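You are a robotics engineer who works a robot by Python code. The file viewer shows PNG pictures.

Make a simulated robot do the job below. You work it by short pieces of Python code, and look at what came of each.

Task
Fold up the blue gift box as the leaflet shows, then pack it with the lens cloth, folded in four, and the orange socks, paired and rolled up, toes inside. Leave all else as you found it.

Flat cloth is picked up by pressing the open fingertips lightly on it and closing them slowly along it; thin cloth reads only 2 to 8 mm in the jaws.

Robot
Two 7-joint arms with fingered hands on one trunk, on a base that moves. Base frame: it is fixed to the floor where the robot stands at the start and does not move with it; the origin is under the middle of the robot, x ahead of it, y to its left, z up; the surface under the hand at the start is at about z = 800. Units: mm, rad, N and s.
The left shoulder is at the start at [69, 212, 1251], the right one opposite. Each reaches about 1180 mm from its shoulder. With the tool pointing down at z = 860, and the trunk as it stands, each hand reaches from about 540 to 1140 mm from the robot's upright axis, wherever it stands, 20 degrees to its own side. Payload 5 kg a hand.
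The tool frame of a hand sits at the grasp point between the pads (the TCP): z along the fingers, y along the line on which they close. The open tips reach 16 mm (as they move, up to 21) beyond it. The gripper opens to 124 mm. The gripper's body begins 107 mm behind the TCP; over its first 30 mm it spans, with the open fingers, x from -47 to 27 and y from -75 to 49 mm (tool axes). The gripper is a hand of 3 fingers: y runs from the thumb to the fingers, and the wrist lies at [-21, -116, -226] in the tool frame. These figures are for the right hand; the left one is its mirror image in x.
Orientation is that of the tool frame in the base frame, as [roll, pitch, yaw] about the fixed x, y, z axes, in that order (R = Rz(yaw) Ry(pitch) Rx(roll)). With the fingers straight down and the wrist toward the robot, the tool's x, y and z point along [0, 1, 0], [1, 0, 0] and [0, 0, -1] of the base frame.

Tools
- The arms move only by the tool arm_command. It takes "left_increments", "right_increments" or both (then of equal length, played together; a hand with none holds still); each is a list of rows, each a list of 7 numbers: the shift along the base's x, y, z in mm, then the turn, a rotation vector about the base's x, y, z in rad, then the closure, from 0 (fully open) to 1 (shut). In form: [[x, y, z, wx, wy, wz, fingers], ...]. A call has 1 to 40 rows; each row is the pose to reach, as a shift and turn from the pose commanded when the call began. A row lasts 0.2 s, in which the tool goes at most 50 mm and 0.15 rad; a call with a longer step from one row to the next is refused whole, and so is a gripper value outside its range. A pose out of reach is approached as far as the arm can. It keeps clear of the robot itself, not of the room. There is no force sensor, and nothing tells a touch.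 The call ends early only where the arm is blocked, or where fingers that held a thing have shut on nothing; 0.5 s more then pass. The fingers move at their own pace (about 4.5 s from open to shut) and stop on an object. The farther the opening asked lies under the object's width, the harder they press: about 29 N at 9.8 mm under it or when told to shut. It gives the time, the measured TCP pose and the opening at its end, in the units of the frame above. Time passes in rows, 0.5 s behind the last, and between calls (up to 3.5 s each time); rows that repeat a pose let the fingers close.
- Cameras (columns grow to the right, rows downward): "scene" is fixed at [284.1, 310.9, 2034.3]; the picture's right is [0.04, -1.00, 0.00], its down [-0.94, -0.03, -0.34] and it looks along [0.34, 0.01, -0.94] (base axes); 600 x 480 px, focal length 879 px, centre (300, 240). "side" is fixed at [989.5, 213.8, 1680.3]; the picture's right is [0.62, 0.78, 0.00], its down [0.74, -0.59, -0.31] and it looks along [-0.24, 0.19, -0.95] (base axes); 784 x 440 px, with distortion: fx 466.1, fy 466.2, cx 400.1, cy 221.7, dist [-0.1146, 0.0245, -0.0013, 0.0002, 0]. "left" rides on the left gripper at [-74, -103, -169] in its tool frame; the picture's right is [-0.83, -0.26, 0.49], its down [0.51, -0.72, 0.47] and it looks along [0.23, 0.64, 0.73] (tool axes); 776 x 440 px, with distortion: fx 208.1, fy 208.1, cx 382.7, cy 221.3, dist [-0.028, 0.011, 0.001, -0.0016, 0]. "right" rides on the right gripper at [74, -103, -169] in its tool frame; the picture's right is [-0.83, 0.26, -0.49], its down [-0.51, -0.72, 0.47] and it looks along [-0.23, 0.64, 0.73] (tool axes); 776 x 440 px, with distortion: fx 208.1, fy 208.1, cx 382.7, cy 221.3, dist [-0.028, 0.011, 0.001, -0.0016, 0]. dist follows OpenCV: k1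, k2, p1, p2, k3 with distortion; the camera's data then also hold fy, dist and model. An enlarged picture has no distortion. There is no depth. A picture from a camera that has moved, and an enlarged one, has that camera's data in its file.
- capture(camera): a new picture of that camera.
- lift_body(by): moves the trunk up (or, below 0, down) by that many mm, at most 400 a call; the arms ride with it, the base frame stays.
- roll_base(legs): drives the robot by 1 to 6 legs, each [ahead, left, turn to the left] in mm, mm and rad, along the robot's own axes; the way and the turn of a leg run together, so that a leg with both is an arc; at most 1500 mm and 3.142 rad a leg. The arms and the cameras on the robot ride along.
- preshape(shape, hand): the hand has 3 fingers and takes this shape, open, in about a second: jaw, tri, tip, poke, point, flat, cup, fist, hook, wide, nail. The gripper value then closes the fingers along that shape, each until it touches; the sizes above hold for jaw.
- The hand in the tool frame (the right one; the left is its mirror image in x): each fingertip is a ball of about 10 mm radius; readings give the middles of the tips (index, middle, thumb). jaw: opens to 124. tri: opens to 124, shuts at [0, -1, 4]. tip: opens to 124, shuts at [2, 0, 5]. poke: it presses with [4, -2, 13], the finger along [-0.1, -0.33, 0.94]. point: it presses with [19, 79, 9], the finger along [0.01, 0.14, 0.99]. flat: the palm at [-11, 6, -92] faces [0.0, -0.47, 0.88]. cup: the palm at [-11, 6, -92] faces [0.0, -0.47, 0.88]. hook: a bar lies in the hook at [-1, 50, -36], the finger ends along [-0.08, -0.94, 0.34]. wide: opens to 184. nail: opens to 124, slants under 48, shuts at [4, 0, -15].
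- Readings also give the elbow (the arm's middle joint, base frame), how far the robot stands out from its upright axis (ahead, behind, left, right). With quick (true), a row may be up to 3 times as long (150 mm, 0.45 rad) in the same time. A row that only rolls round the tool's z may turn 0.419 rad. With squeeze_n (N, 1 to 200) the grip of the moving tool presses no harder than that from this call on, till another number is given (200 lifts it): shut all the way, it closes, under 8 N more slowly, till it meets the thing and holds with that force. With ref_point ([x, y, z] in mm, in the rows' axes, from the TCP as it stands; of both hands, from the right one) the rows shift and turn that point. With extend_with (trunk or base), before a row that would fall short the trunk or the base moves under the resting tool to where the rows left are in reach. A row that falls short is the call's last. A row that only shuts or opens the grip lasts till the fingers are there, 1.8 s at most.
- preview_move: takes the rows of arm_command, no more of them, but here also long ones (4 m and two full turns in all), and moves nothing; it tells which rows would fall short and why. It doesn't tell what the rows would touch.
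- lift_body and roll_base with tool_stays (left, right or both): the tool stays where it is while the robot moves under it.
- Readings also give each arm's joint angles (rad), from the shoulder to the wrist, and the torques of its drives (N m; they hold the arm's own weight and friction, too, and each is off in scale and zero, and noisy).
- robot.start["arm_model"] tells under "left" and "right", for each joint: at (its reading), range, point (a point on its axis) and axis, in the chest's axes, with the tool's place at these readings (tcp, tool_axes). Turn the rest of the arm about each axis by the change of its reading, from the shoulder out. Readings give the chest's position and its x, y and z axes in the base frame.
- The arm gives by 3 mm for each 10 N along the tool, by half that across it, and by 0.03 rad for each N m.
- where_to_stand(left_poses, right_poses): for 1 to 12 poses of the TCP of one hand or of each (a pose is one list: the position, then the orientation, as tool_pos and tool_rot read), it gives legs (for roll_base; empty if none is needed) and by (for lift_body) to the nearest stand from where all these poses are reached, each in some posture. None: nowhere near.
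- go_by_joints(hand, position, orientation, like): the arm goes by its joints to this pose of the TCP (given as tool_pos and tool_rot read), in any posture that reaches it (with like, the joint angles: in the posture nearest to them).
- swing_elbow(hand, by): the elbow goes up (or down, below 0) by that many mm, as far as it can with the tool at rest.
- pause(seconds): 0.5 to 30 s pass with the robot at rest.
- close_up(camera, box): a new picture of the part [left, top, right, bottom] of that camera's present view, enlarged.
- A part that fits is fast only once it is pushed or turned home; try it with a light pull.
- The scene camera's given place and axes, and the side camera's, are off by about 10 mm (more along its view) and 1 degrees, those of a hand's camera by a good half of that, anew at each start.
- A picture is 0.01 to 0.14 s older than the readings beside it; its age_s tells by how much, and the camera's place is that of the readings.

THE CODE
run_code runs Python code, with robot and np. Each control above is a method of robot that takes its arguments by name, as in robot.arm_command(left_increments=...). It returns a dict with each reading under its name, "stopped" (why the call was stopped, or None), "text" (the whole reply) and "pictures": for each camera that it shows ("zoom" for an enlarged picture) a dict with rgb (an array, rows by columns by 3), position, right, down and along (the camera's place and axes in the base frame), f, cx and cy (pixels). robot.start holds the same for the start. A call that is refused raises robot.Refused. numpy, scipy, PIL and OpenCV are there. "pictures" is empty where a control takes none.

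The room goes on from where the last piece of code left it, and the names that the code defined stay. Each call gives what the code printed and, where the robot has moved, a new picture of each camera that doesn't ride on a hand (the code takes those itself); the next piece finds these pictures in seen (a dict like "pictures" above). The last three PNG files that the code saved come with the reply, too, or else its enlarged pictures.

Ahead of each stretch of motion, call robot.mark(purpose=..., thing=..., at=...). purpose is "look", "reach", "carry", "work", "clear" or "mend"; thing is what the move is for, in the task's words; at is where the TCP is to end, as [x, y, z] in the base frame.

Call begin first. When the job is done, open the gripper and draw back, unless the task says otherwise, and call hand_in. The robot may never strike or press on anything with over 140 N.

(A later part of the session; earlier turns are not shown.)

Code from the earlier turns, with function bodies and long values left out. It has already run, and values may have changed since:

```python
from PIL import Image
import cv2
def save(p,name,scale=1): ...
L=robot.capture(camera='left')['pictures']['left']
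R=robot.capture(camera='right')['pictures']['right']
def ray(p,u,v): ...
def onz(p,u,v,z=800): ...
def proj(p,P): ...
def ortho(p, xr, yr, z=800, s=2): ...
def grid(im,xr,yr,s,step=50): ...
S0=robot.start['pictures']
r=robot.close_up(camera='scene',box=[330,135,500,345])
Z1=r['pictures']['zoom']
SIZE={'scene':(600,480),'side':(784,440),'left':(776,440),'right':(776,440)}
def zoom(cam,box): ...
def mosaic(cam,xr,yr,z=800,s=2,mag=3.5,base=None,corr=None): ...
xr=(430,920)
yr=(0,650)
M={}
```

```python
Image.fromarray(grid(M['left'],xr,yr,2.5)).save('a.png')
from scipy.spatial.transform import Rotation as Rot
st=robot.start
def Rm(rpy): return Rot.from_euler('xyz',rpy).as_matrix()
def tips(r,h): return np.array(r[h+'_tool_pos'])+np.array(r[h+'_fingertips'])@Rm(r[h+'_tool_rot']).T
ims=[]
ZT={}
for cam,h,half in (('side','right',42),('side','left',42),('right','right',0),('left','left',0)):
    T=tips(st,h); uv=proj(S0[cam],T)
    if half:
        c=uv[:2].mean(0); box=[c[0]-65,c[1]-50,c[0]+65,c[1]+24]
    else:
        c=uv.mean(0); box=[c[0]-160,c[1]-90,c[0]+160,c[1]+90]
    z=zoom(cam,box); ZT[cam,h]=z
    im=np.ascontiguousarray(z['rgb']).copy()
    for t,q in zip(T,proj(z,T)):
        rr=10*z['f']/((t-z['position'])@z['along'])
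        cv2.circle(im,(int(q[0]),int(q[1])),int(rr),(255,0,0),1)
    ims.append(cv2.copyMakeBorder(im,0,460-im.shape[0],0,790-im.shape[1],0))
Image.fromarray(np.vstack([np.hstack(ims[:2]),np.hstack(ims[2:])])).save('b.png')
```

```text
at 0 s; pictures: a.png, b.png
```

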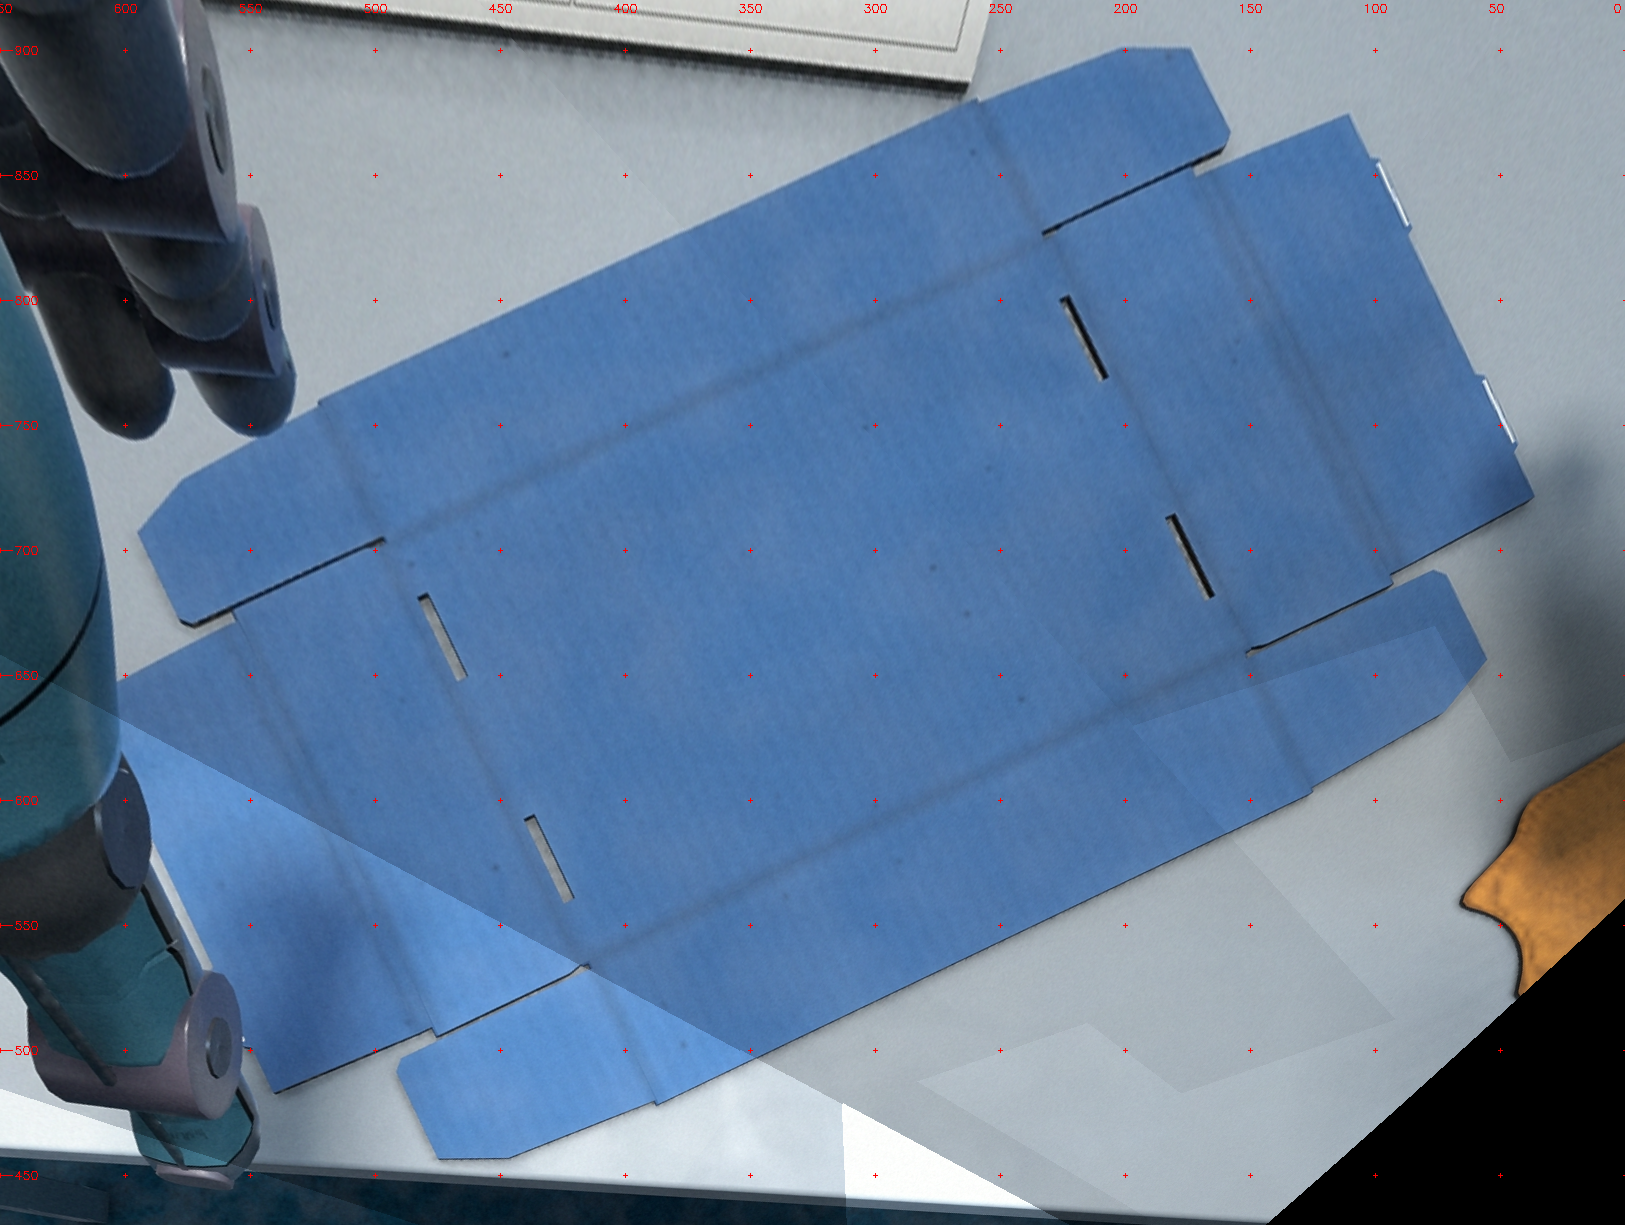

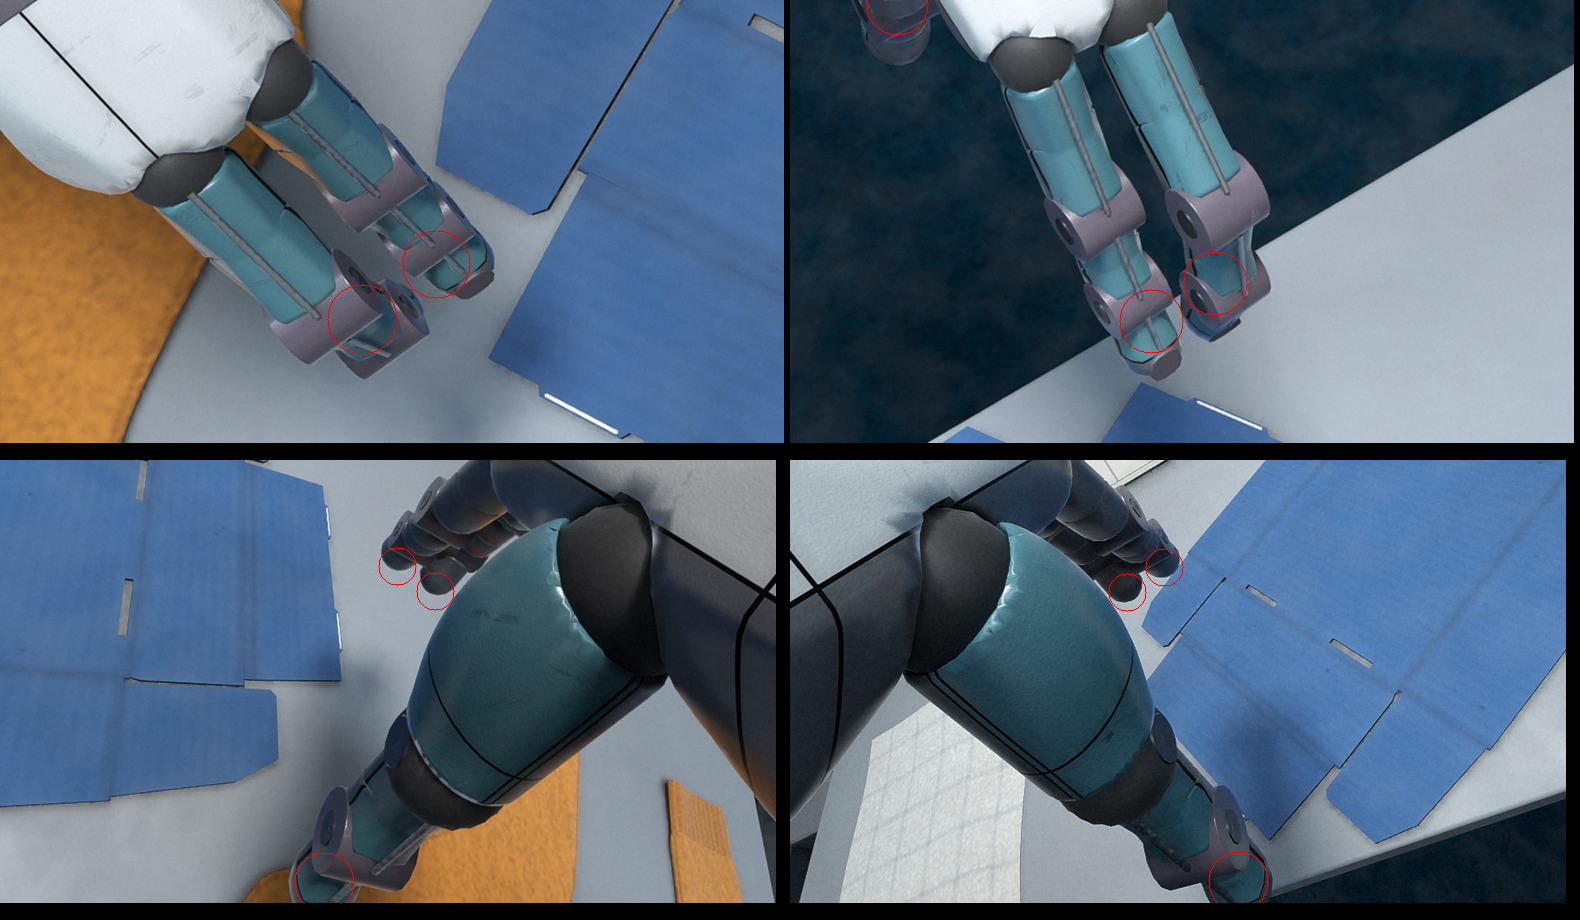

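```python
from scipy.optimize import least_squares
F={'scene':dict(p1=(965,127),p2=(307,435),p3=(639,1132),p4=(1295,822),p5=(1337,141),p6=(1519,526),p7=(1178,75),p8=(130,566),A=(493,388),B=(959,182),C=(916,599),D=(1003,730),E=(481,898),F=(666,1074),G=(1156,84)),
'side':dict(p1=(996,94),p2=(341,401),p3=(667,1093),p4=(1321,787),p5=(1367,106),p6=(1549,492),p7=(1208,42),p8=(165,533),A=(524,356),B=(989,150),C=(944,567),D=(1030,697),E=(511,863),F=(693,1038),G=(1186,52)),
'right':dict(p1=(989,69),p2=(324,389),p4=(1322,791),p5=(1375,80),p6=(1560,484),p7=(1210,13),A=(508,342),B=(982,125),C=(936,559),D=(1023,694),G=(1186,22)),
'left':dict(p1=(977,98),p2=(318,402),p3=(657,1105),p4=(1313,793),p5=(1349,114),p6=(1534,496),p7=(1190,48),p8=(139,531),A=(506,354),B=(973,152),C=(933,567),D=(1021,699),E=(496,868),F=(683,1044),G=(1168,57))}
CAMS=['scene','side','right','left']
def camR(p): return np.stack([p['right'],p['down'],p['along']],1)
def dircam(p,P):
    q=(np.array(P,float)-p['position'])@camR(p); return q/np.linalg.norm(q)
OBS=[(c,k,dircam(S0[c],[920-v[1]/2.5,650-v[0]/2.5,802])) for c in CAMS for k,v in F[c].items()]
names=list(F['scene'])
# white dots next to the hand cameras
print(proj(S0['scene'],[S0['right']['position'],S0['left']['position']]), proj(S0['scene'],[[920-718/2.5,650-1409/2.5,802],[920-1177/2.5,650-458/2.5,802]]))
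print(proj(S0['side'],[S0['right']['position'],S0['left']['position']]))
ims=[]
for cam,h in (('scene','right'),('scene','left'),('side','right')):
    c=proj(S0[cam],S0[h]['position'])[0]; W,H=SIZE[cam]
    a=np.clip(c[0]-W/12,0,W-W/6); b=np.clip(c[1]-H/12,0,H-H/6)
    z=zoom(cam,[a,b,a+W/6,b+H/6]); ZT[cam,h,'dot']=z
    im=np.ascontiguousarray(z['rgb']).copy(); q=proj(z,S0[h]['position'])[0]; cv2.circle(im,(int(q[0]),int(q[1])),6,(255,0,0),1); print(q)
    ims.append(cv2.copyMakeBorder(im,0,480-im.shape[0],0,0,0))
Image.fromarray(np.hstack(ims)).save('a.png')
def applyc(p,c):
    q=dict(p); R0=camR(p); R1=R0@Rot.from_rotvec(c[3:]).as_matrix()
    q['position']=np.array(p['position'])+R0@c[:3]; q['right'],q['down'],q['along']=R1.T; return q
def res(x):
    cs={c:x[6*i:6*i+6] for i,c in enumerate(CAMS)}; z=x[24]; P={n:np.r_[x[25+2*i:27+2*i],z] for i,n in enumerate(names)}
    out=[]
    for c,k,d in OBS:
        p=applyc(S0[c],cs[c]); D=np.linalg.norm(P[k]-p['position']); out+=list((dircam(p,P[k])-d)*D/0.4)
    for c in CAMS:
        s=(6,6,10,.01,.01,.01) if c in('scene','side') else (3.5,3.5,5,.007,.007,.007)
        out+=list(cs[c]/np.array(s))
    out.append((z-802)/8)
    return np.array(out)
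x0=np.r_[np.zeros(24),802,np.ravel([[920-F['side'][n][1]/2.5,650-F['side'][n][0]/2.5] for n in names])]
so=least_squares(res,x0,x_scale='jac'); np.set_printoptions(precision=3,suppress=True,linewidth=150)
print(so.x[:24].reshape(4,6),so.x[24],so.cost); print(dict(zip(names,so.x[25:].reshape(-1,2).round(1).tolist())))
print(np.sqrt(np.diag(np.linalg.inv(so.jac.T@so.jac)))[24:28])
```

```text
[[476.24986795 308.46642342]
 [199.10724857 429.69011875]] [[463.79692317 312.16911465]
 [191.76354975 430.6223309 ]]
[[161.90803869 156.71152472]
 [262.95047845 -38.33301489]]
[300.25912356 239.78296935]
[300.06643724 239.89757172]
[403.46356939 226.62817042]
[[-4.833 -3.439  5.445  0.006  0.013 -0.001]
 [ 0.003 -2.839 -3.648  0.003 -0.002 -0.   ]
 [ 1.675  0.824  2.706 -0.001 -0.016 -0.001]
 [ 1.127  1.62   0.449  0.014  0.007 -0.005]] 809.8585905846163 22.320332140544267
{'p1': [878.1, 252.7], 'p2': [755.3, 513.8], 'p3': [478.5, 383.3], 'p4': [601.2, 122.4], 'p5': [873.2, 104.3], 'p6': [719.5, 32.0], 'p7': [899.0, 167.7], 'p8': [703.0, 583.8], 'A': [773.7, 440.4], 'B': [856.1, 255.1], 'C': [689.9, 272.8], 'D': [637.8, 238.5], 'E': [571.2, 445.6], 'F': [501.5, 372.8], 'G': [895.3, 176.6]}
[3.757 3.636 2.631 3.245]
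at 0 s; pictures: a.png
```

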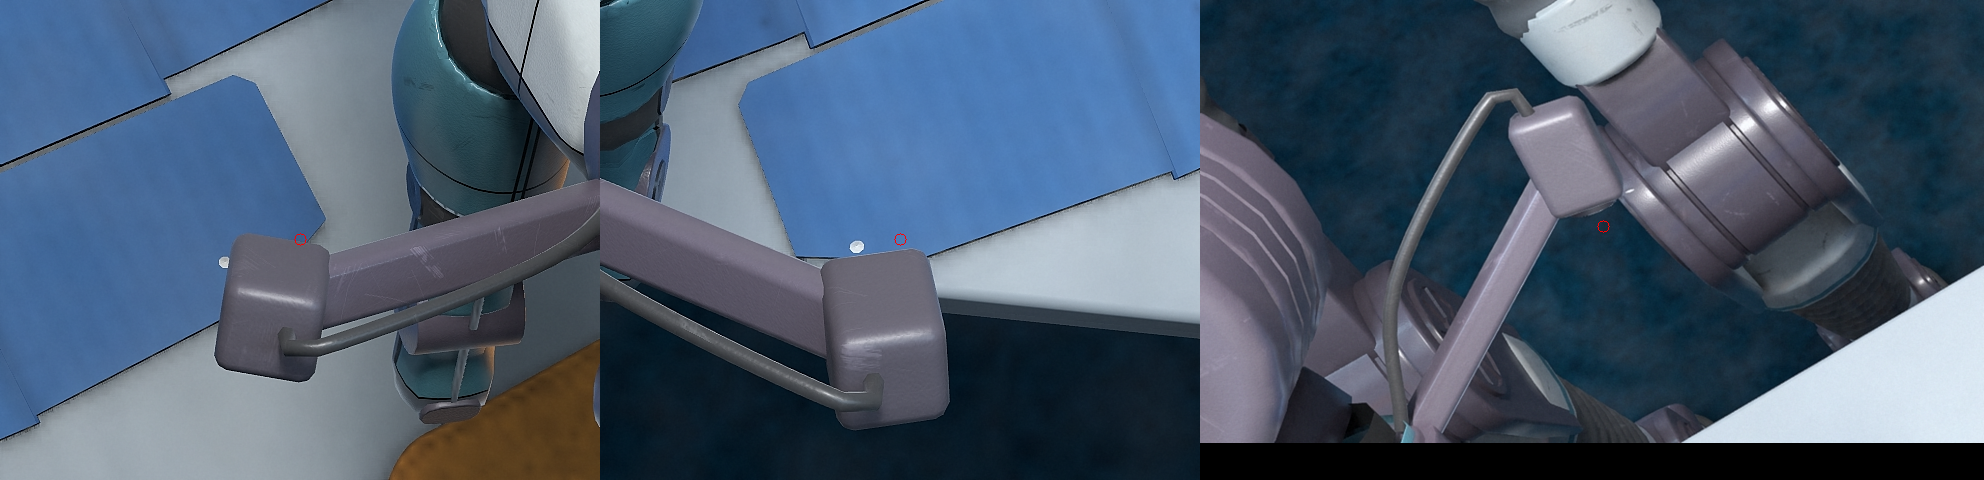

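```python
CAL={c:so.x[6*i:6*i+6].copy() for i,c in enumerate(CAMS)}
def cc(cam): return lambda p: applyc(p,CAL[cam])
from scipy.spatial.transform import Slerp
Z=np.array([0,0,1.])
BOX=dict(c=np.array([678.3,318.05]),a=np.radians(25.2))
def UV():
    a=BOX['a']; return np.array([-np.sin(a),np.cos(a),0]),np.array([np.cos(a),np.sin(a),0])
def B(u,v,z):
    U,V=UV(); return np.r_[BOX['c'],0]+u*U+v*V+z*Z
def toB(P):
    U,V=UV(); d=np.array(P,float)-np.r_[BOX['c'],0]; return np.stack([d@U,d@V,d@Z],-1)
def ori(yaw,tilt=0,roll=0):
    # yaw: heading of tool y in degrees; tilt>0: fingers swing toward tool +y (wrist goes back and down); roll: about tool y
    a=np.radians(yaw); y=np.array([np.cos(a),np.sin(a),0]); z=-Z; x=np.cross(y,z)
    return np.stack([x,y,z],1)@Rot.from_euler('x',-tilt,degrees=True).as_matrix()@Rot.from_euler('y',roll,degrees=True).as_matrix()
CMD={h:dict(p=np.array(st[h+'_tool_pos'],float),R=Rm(st[h+'_tool_rot']),g=0.0) for h in('left','right')}
LAST=dict(st); LOG=[]
def path(h,wps,vmax=42,wmax=0.14):
    # wps: (pos,R,g[,rows]); None keeps the former value
    p,R,g=CMD[h]['p'],CMD[h]['R'],CMD[h]['g']; out=[]
    for w in wps:
        p1=p if w[0] is None else np.array(w[0],float); R1=R if w[1] is None else w[1]; g1=g if w[2] is None else w[2]
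        rv=Rot.from_matrix(R1@R.T).as_rotvec()
        n=max(1,int(np.ceil(max(np.linalg.norm(p1-p)/vmax,np.linalg.norm(rv)/wmax))))
        if len(w)>3: n=max(n,w[3])
        for i in range(1,n+1):
            t=i/n; out.append((p+(p1-p)*t,Rot.from_rotvec(rv*t).as_matrix()@R,g+(g1-g)*t))
        p,R,g=p1,R1,g1
    return out
def rows(h,pp):
    return [[*map(float,p-CMD[h]['p']),*map(float,Rot.from_matrix(R@CMD[h]['R'].T).as_rotvec()),float(np.clip(g,0,1))] for p,R,g in pp]
def prep(left,right,**k):
    P={h:path(h,w,**k) for h,w in(('left',left),('right',right)) if w is not None}
    n=max(len(v) for v in P.values())
    return {h:v+[v[-1]]*(n-len(v)) for h,v in P.items()}
def prev(left=None,right=None,**k):
    P=prep(left,right,**k); r=robot.preview_move(**{h+'_increments':rows(h,v) for h,v in P.items()}); print(len(list(P.values())[0]),'rows:',r['text'])
def show(r,hs=('left','right')):
    for h in hs:
        e=np.array(r[h+'_tool_pos'])-CMD[h]['p']; er=Rot.from_matrix(Rm(r[h+'_tool_rot'])@CMD[h]['R'].T).as_rotvec()
        print(h,r[h+'_tool_pos'],'err',e.round(1),er.round(3),'w',r[h+'_width'],'tips',r[h+'_fingertips'],'\n   q',r[h+'_joint angles'],'tau',r[h+'_joint torques'])
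def go(left=None,right=None,vmax=42,wmax=0.14,quiet=False,**kw):
    global LAST
    P=prep(left,right,vmax=vmax,wmax=wmax); n=len(list(P.values())[0])
    for i in range(0,n,40):
        r=robot.arm_command(**{h+'_increments':rows(h,v[i:i+40]) for h,v in P.items()},**kw)
        for h,v in P.items():
            p,R,g=v[i:i+40][-1]; CMD[h]=dict(p=p,R=R,g=g)
        LAST=r; LOG.append({k:v for k,v in r.items() if k!='pictures'})
        if r['stopped']:
            print('STOPPED',r['text']); raise RuntimeError('stopped')
    if not quiet: print('t',r['clock']); show(r,P.keys())
    return r
A=25.2
prev(left=[(B(60,-140,870),ori(A),0.65,15)],right=[(B(-70,0,865),ori(A+90),0.3,15)])
def pose(p,R): return [*map(float,p),*map(float,Rot.from_matrix(R).as_euler('xyz'))]
print(robot.where_to_stand(left_poses=[pose(B(60,-140,815),ori(A)),pose(B(60,140,815),ori(A)),pose(B(280,0,815),ori(A-90)),pose(B(100,0,880),ori(A-90))],right_poses=[pose(B(-70,0,825),ori(A+90)),pose(B(-280,0,815),ori(A+90))])['text'])
```

```text
15 rows: every row is in reach
left fingertips at the last pose, as now bent (base frame): [[594.0, 335.0, 866.0], [584.0, 357.0, 865.0], [461.0, 282.0, 868.0]]
right fingertips at the last pose, as now bent (base frame): [[670.0, 315.0, 861.0], [692.0, 327.0, 860.0], [739.0, 190.0, 863.0]]
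legs: [[75.0, 0.0, 0.0], [0.0, 0.0, 0.262]]
by: 0.0
at 0 s; pictures: scene, side
```

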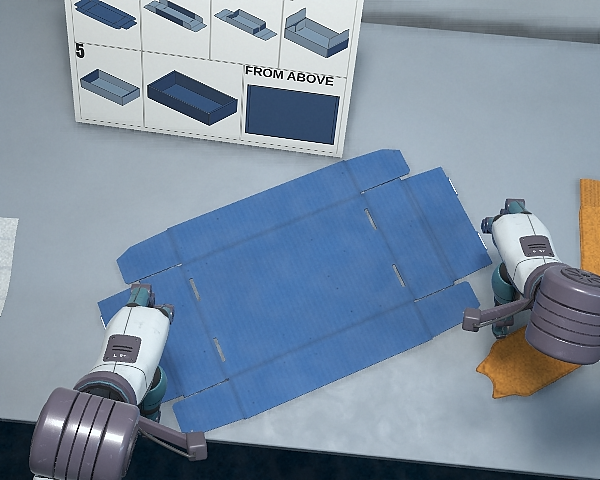

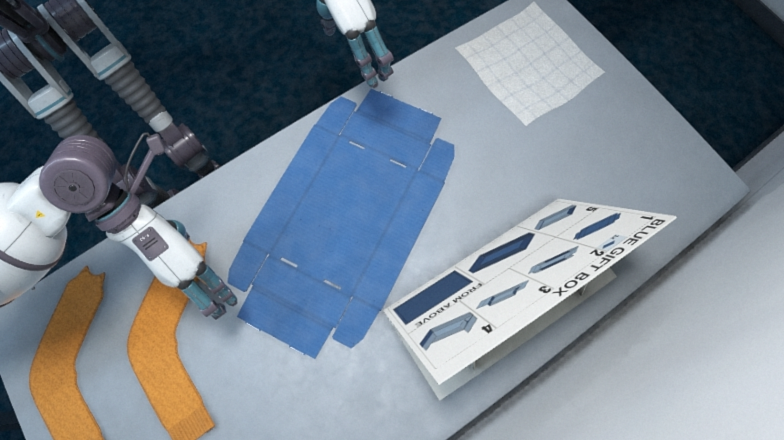

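```python
AM=st['arm_model']
def fk(h,q,r=None):
    r=r or LAST; m=AM[h]; T=np.eye(4); pts=[]
    for i in range(7):
        R=Rot.from_rotvec(np.array(m['axis'][i])/np.linalg.norm(m['axis'][i])*(q[i]-m['at'][i])).as_matrix(); p=np.array(m['point'][i])
        pts.append((T@np.r_[p,1])[:3]); Ti=np.eye(4); Ti[:3,:3]=R; Ti[:3,3]=p-R@p; T=T@Ti
    C=np.array(r['chest axes']).T; c=np.array(r['chest position'])
    return c+C@(T@np.r_[m['tcp'],1])[:3], C@T[:3,:3]@np.array(m['tool_axes']).T, np.array(pts)@C.T+c
def jac(h,q,r=None):
    p,R,_=fk(h,q,r); J=np.zeros((6,7))
    for i in range(7):
        d=np.array(q,float); d[i]+=1e-5; p1,R1,_=fk(h,d,r); J[:3,i]=(p1-p)/1e-5; W=(R1-R)@R.T/1e-5; J[3:,i]=[W[2,1],W[0,2],W[1,0]]
    return J
def ik(h,p,R,q0=None,r=None):
    q0=np.array(q0 if q0 is not None else LAST[h+'_joint angles']); rg=np.array(AM[h]['range'])
    def f(q):
        p1,R1,_=fk(h,q,r); return np.r_[p1-p,Rot.from_matrix(R1@R.T).as_rotvec()*300,(q-q0)*.5]
    s=least_squares(f,np.clip(q0,rg[:,0]+.03,rg[:,1]-.03),bounds=(rg[:,0]+.02,rg[:,1]-.02)); return s.x,np.linalg.norm(s.fun[:6])
for h,p,R in [('left',B(60,-140,815),ori(A)),('left',B(60,140,815),ori(A)),('left',B(280,0,815),ori(A-90)),('left',B(100,0,880),ori(A-90)),('right',B(-70,0,825),ori(A+90)),('right',B(-280,0,815),ori(A+90))]:
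    q,e=ik(h,p,R); print(h,p,q,round(e,1),fk(h,q)[2][3], robot.where_to_stand(**{h+'_poses':[pose(p,R)]})['text'].replace('\n',' '))
```

```text
left [526.077 312.731 815.   ] [ 0.338  0.465 -0.032  2.384  0.078 -1.689  0.694] 0.0 [ 54.261 424.999 821.601] legs: [] by: 0.0
left [779.429 431.949 815.   ] [ 0.832  0.487 -0.053  1.705  0.205 -1.475  0.499] 0.0 [257.965 433.612 869.752] legs: [] by: 0.0
left [559.082 571.402 815.   ] [ 0.507  0.793  0.355  1.601  1.392 -1.708 -1.218] 0.0 [119.394 561.165 926.362] legs: [] by: 0.0
left [635.722 408.533 880.   ] [ 0.745  0.702  0.104  1.777  1.299 -1.709 -0.882] 0.0 [206.728 523.044 912.954] legs: [] by: 0.0
right [708.105 254.712 825.   ] [ 1.445 -0.034 -1.001  1.094  1.358 -1.444 -1.115] 0.0 [ 478.474 -165.392 1004.351] legs: [[75.0, 75.0, 0.0]] by: 0.0
right [797.518  64.698 815.   ] [ 1.464  0.149 -0.873  0.992  1.418 -1.572 -1.382] 0.0 [ 485.214 -255.884 1015.368] legs: [[75.0, 0.0, 0.0]] by: -100.0
at 0 s; pictures: scene, side
```

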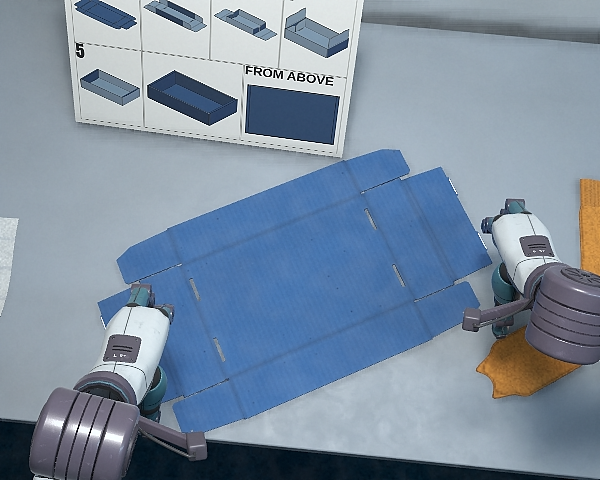

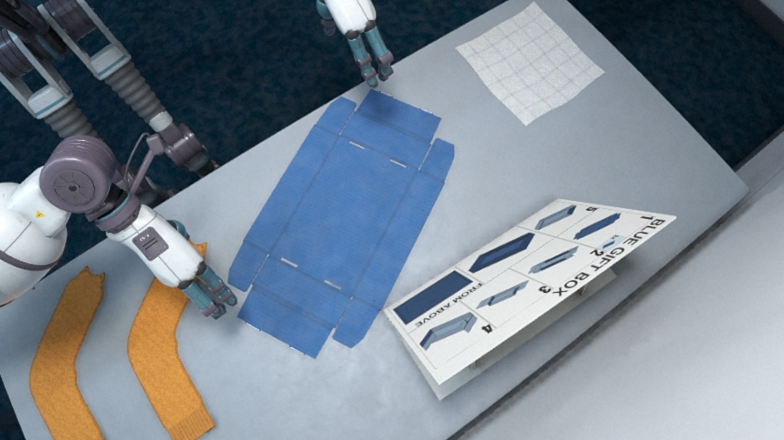

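```python
prev(right=[(B(-70,0,865),ori(A+90),0.3,15),(B(-70,0,820),None,None),(B(-200,0,900),None,None),(B(-310,0,810),ori(A+90,20),None),(B(-150,0,870),ori(A+90,35),None),(B(-130,0,860),ori(A+90,-20),None)],vmax=60,wmax=0.2)
prev(left=[(B(60,-140,870),ori(A),0.3),(B(60,-140,810),ori(A,15),None),(B(60,0,900),None,None),(B(60,140,810),ori(A,-15),None),(B(200,0,900),ori(A-90),None),(B(310,0,810),ori(A-90,20),None)],vmax=60,wmax=0.2)
```

```text
30 rows: every row is in reach
right fingertips at the last pose, as now bent (base frame): [[698.0, 256.0, 832.0], [720.0, 267.0, 831.0], [763.0, 139.0, 883.0]]
23 rows: every row is in reach
left fingertips at the last pose, as now bent (base frame): [[567.0, 533.0, 830.0], [590.0, 543.0, 830.0], [518.0, 659.0, 783.0]]
at 0 s; pictures: scene, side
```

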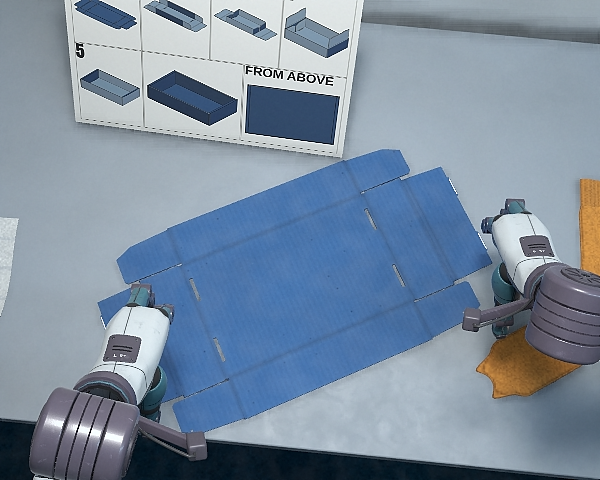

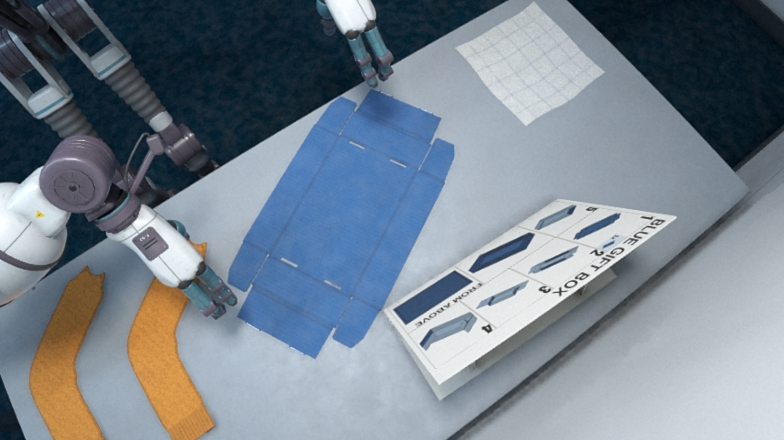

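```python
def mark(p,t,at): robot.mark(purpose=p,thing=t,at=[float(a) for a in at])
def cap(c): return robot.capture(camera=c)['pictures'][c]
mark('reach','blue gift box',B(60,-140,850))
r=robot.preshape(shape='nail',hand='left'); show(r,['left'])
r=go(left=[(B(60,-140,850),ori(A),0.65,16)],right=[(B(-70,0,850),ori(A+90),0.3,16)])
V1={c:cap(c) for c in CAMS}; R1=r
Image.fromarray(np.vstack([V1['left']['rgb'],V1['right']['rgb']])).save('a.png')
def zat(cam,P,mag=5,base=None):
    base=base or cap(cam); W,H=SIZE[cam]; c=proj(cc(cam)(base),P)[0]
    a=np.clip(c[0]-W/mag/2,0,W-W/mag); b=np.clip(c[1]-H/mag/2,0,H-H/mag)
    return zoom(cam,[a,b,a+W/mag,b+H/mag])
def tile(ims,n=2):
    ims=[np.asarray(i['rgb']) if isinstance(i,dict) else i for i in ims]; h=max(i.shape[0] for i in ims); w=max(i.shape[1] for i in ims)
    ims=[cv2.copyMakeBorder(np.ascontiguousarray(i),0,h-i.shape[0],0,w-i.shape[1],0) for i in ims]
    while len(ims)%n: ims.append(np.zeros_like(ims[0]))
    return Image.fromarray(np.vstack([np.hstack(ims[i:i+n]) for i in range(0,len(ims),n)]))
P=np.array(r['left_tool_pos'])+[0,0,15]
ZZ=[zat(c,P,6) for c in CAMS]; tile(ZZ).save('b.png')
```

```text
left [505.8, 490.3, 987.1] err [0.  0.  0.1] [0. 0. 0.] w 116.0 tips [[-1.0, 70.0, 3.2], [12.9, -4.7, -51.1], [-0.1, -71.8, 2.0]] 
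   q [0.258, 0.859, 0.586, 2.306, 0.981, -1.611, 0.241] tau [10.78, 27.81, 9.5, 5.86, -1.14, 1.33, 0.01]
t 4.8
left [525.7, 312.2, 850.1] err [-0.4 -0.5  0.1] [ 0.003 -0.002 -0.004] w 72.2 tips [[0.4, 56.1, 4.5], [13.5, -3.7, -57.3], [-2.8, -32.9, -18.0]] 
   q [0.401, 0.621, -0.096, 2.426, 0.183, -1.752, 0.841] tau [13.18, 16.47, 7.03, 10.54, -1.87, 0.97, 0.07]
right [708.0, 254.1, 850.1] err [-0.1 -0.6  0.1] [ 0.001  0.002 -0.001] w 86.7 tips [[8.0, 53.0, 5.6], [-14.6, 53.5, 4.7], [-0.2, -53.1, 4.1]] 
   q [1.67, 0.054, -1.37, 1.117, 1.735, -1.229, -1.08] tau [46.39, -6.12, 14.78, 6.87, 1.33, 0.47, -0.01]
at 6 s; pictures: scene, side, a.png, b.png
```

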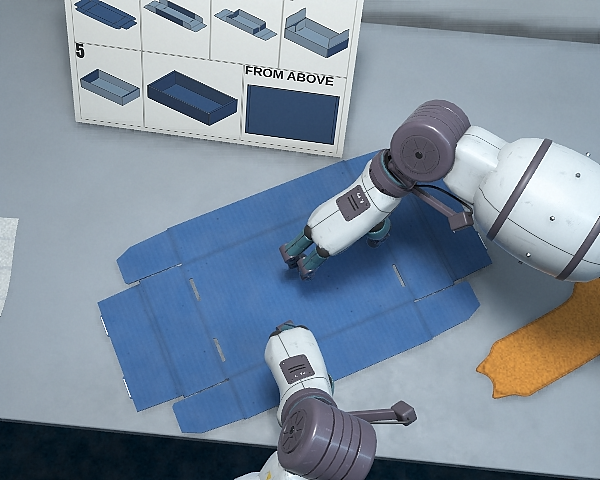

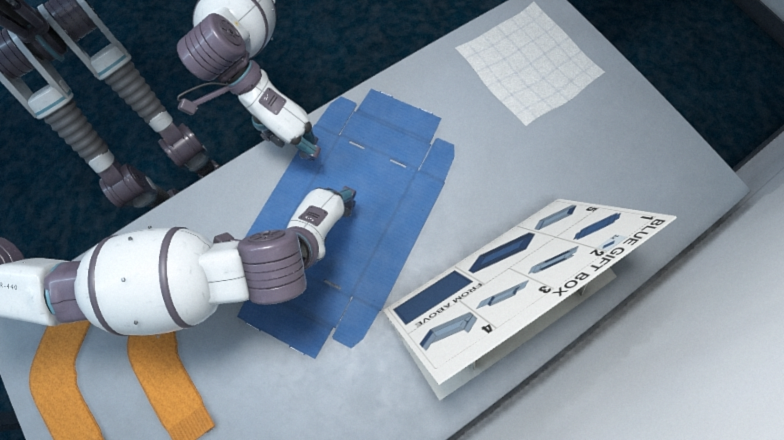

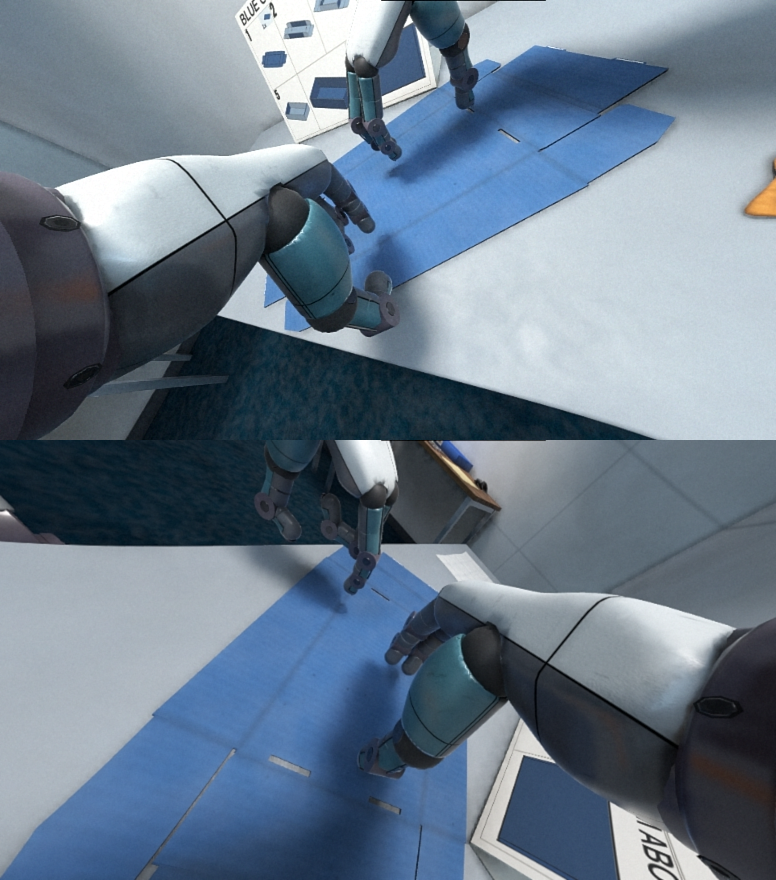

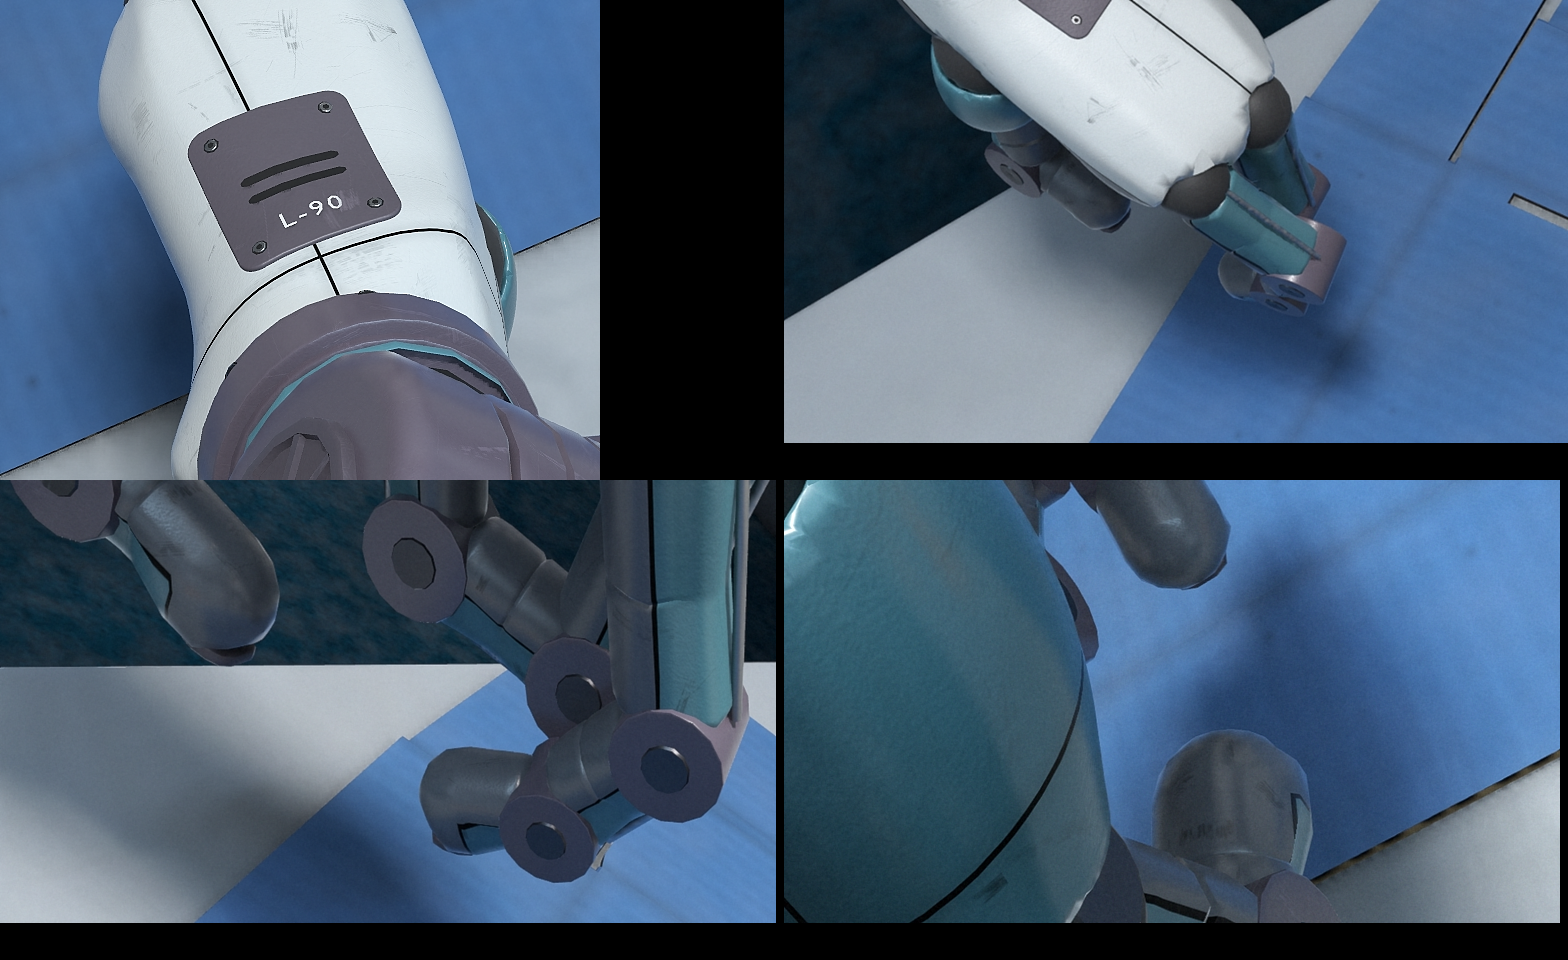

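```python
r=robot.capture(camera='right'); print(r.keys(), r['text'])
V1={c:cap(c) for c in CAMS}
z1=zoom('right',[230,0,430,170]); z2=zoom('left',[280,170,480,350])
tile([z1,z2],1).save('a.png')
xr=(430,920);yr=(0,650)
for cam,n in (('right','b'),('left','c')):
    m=mosaic(cam,xr,yr,809.9,2.5,mag=2.5,corr=cc(cam)); m=grid(m,xr,yr,2.5)
    for k,p in zip(names,so.x[25:].reshape(-1,2)): cv2.circle(m,(int((650-p[1])*2.5),int((920-p[0])*2.5)),7,(255,255,0),1)
    Image.fromarray(m).save(n+'.png')
CAL1={k:v.copy() for k,v in CAL.items()}
```

```text
dict_keys(['stopped', 'text', 'taken', 'pictures']) taken
at 6 s; pictures: a.png, b.png, c.png
```

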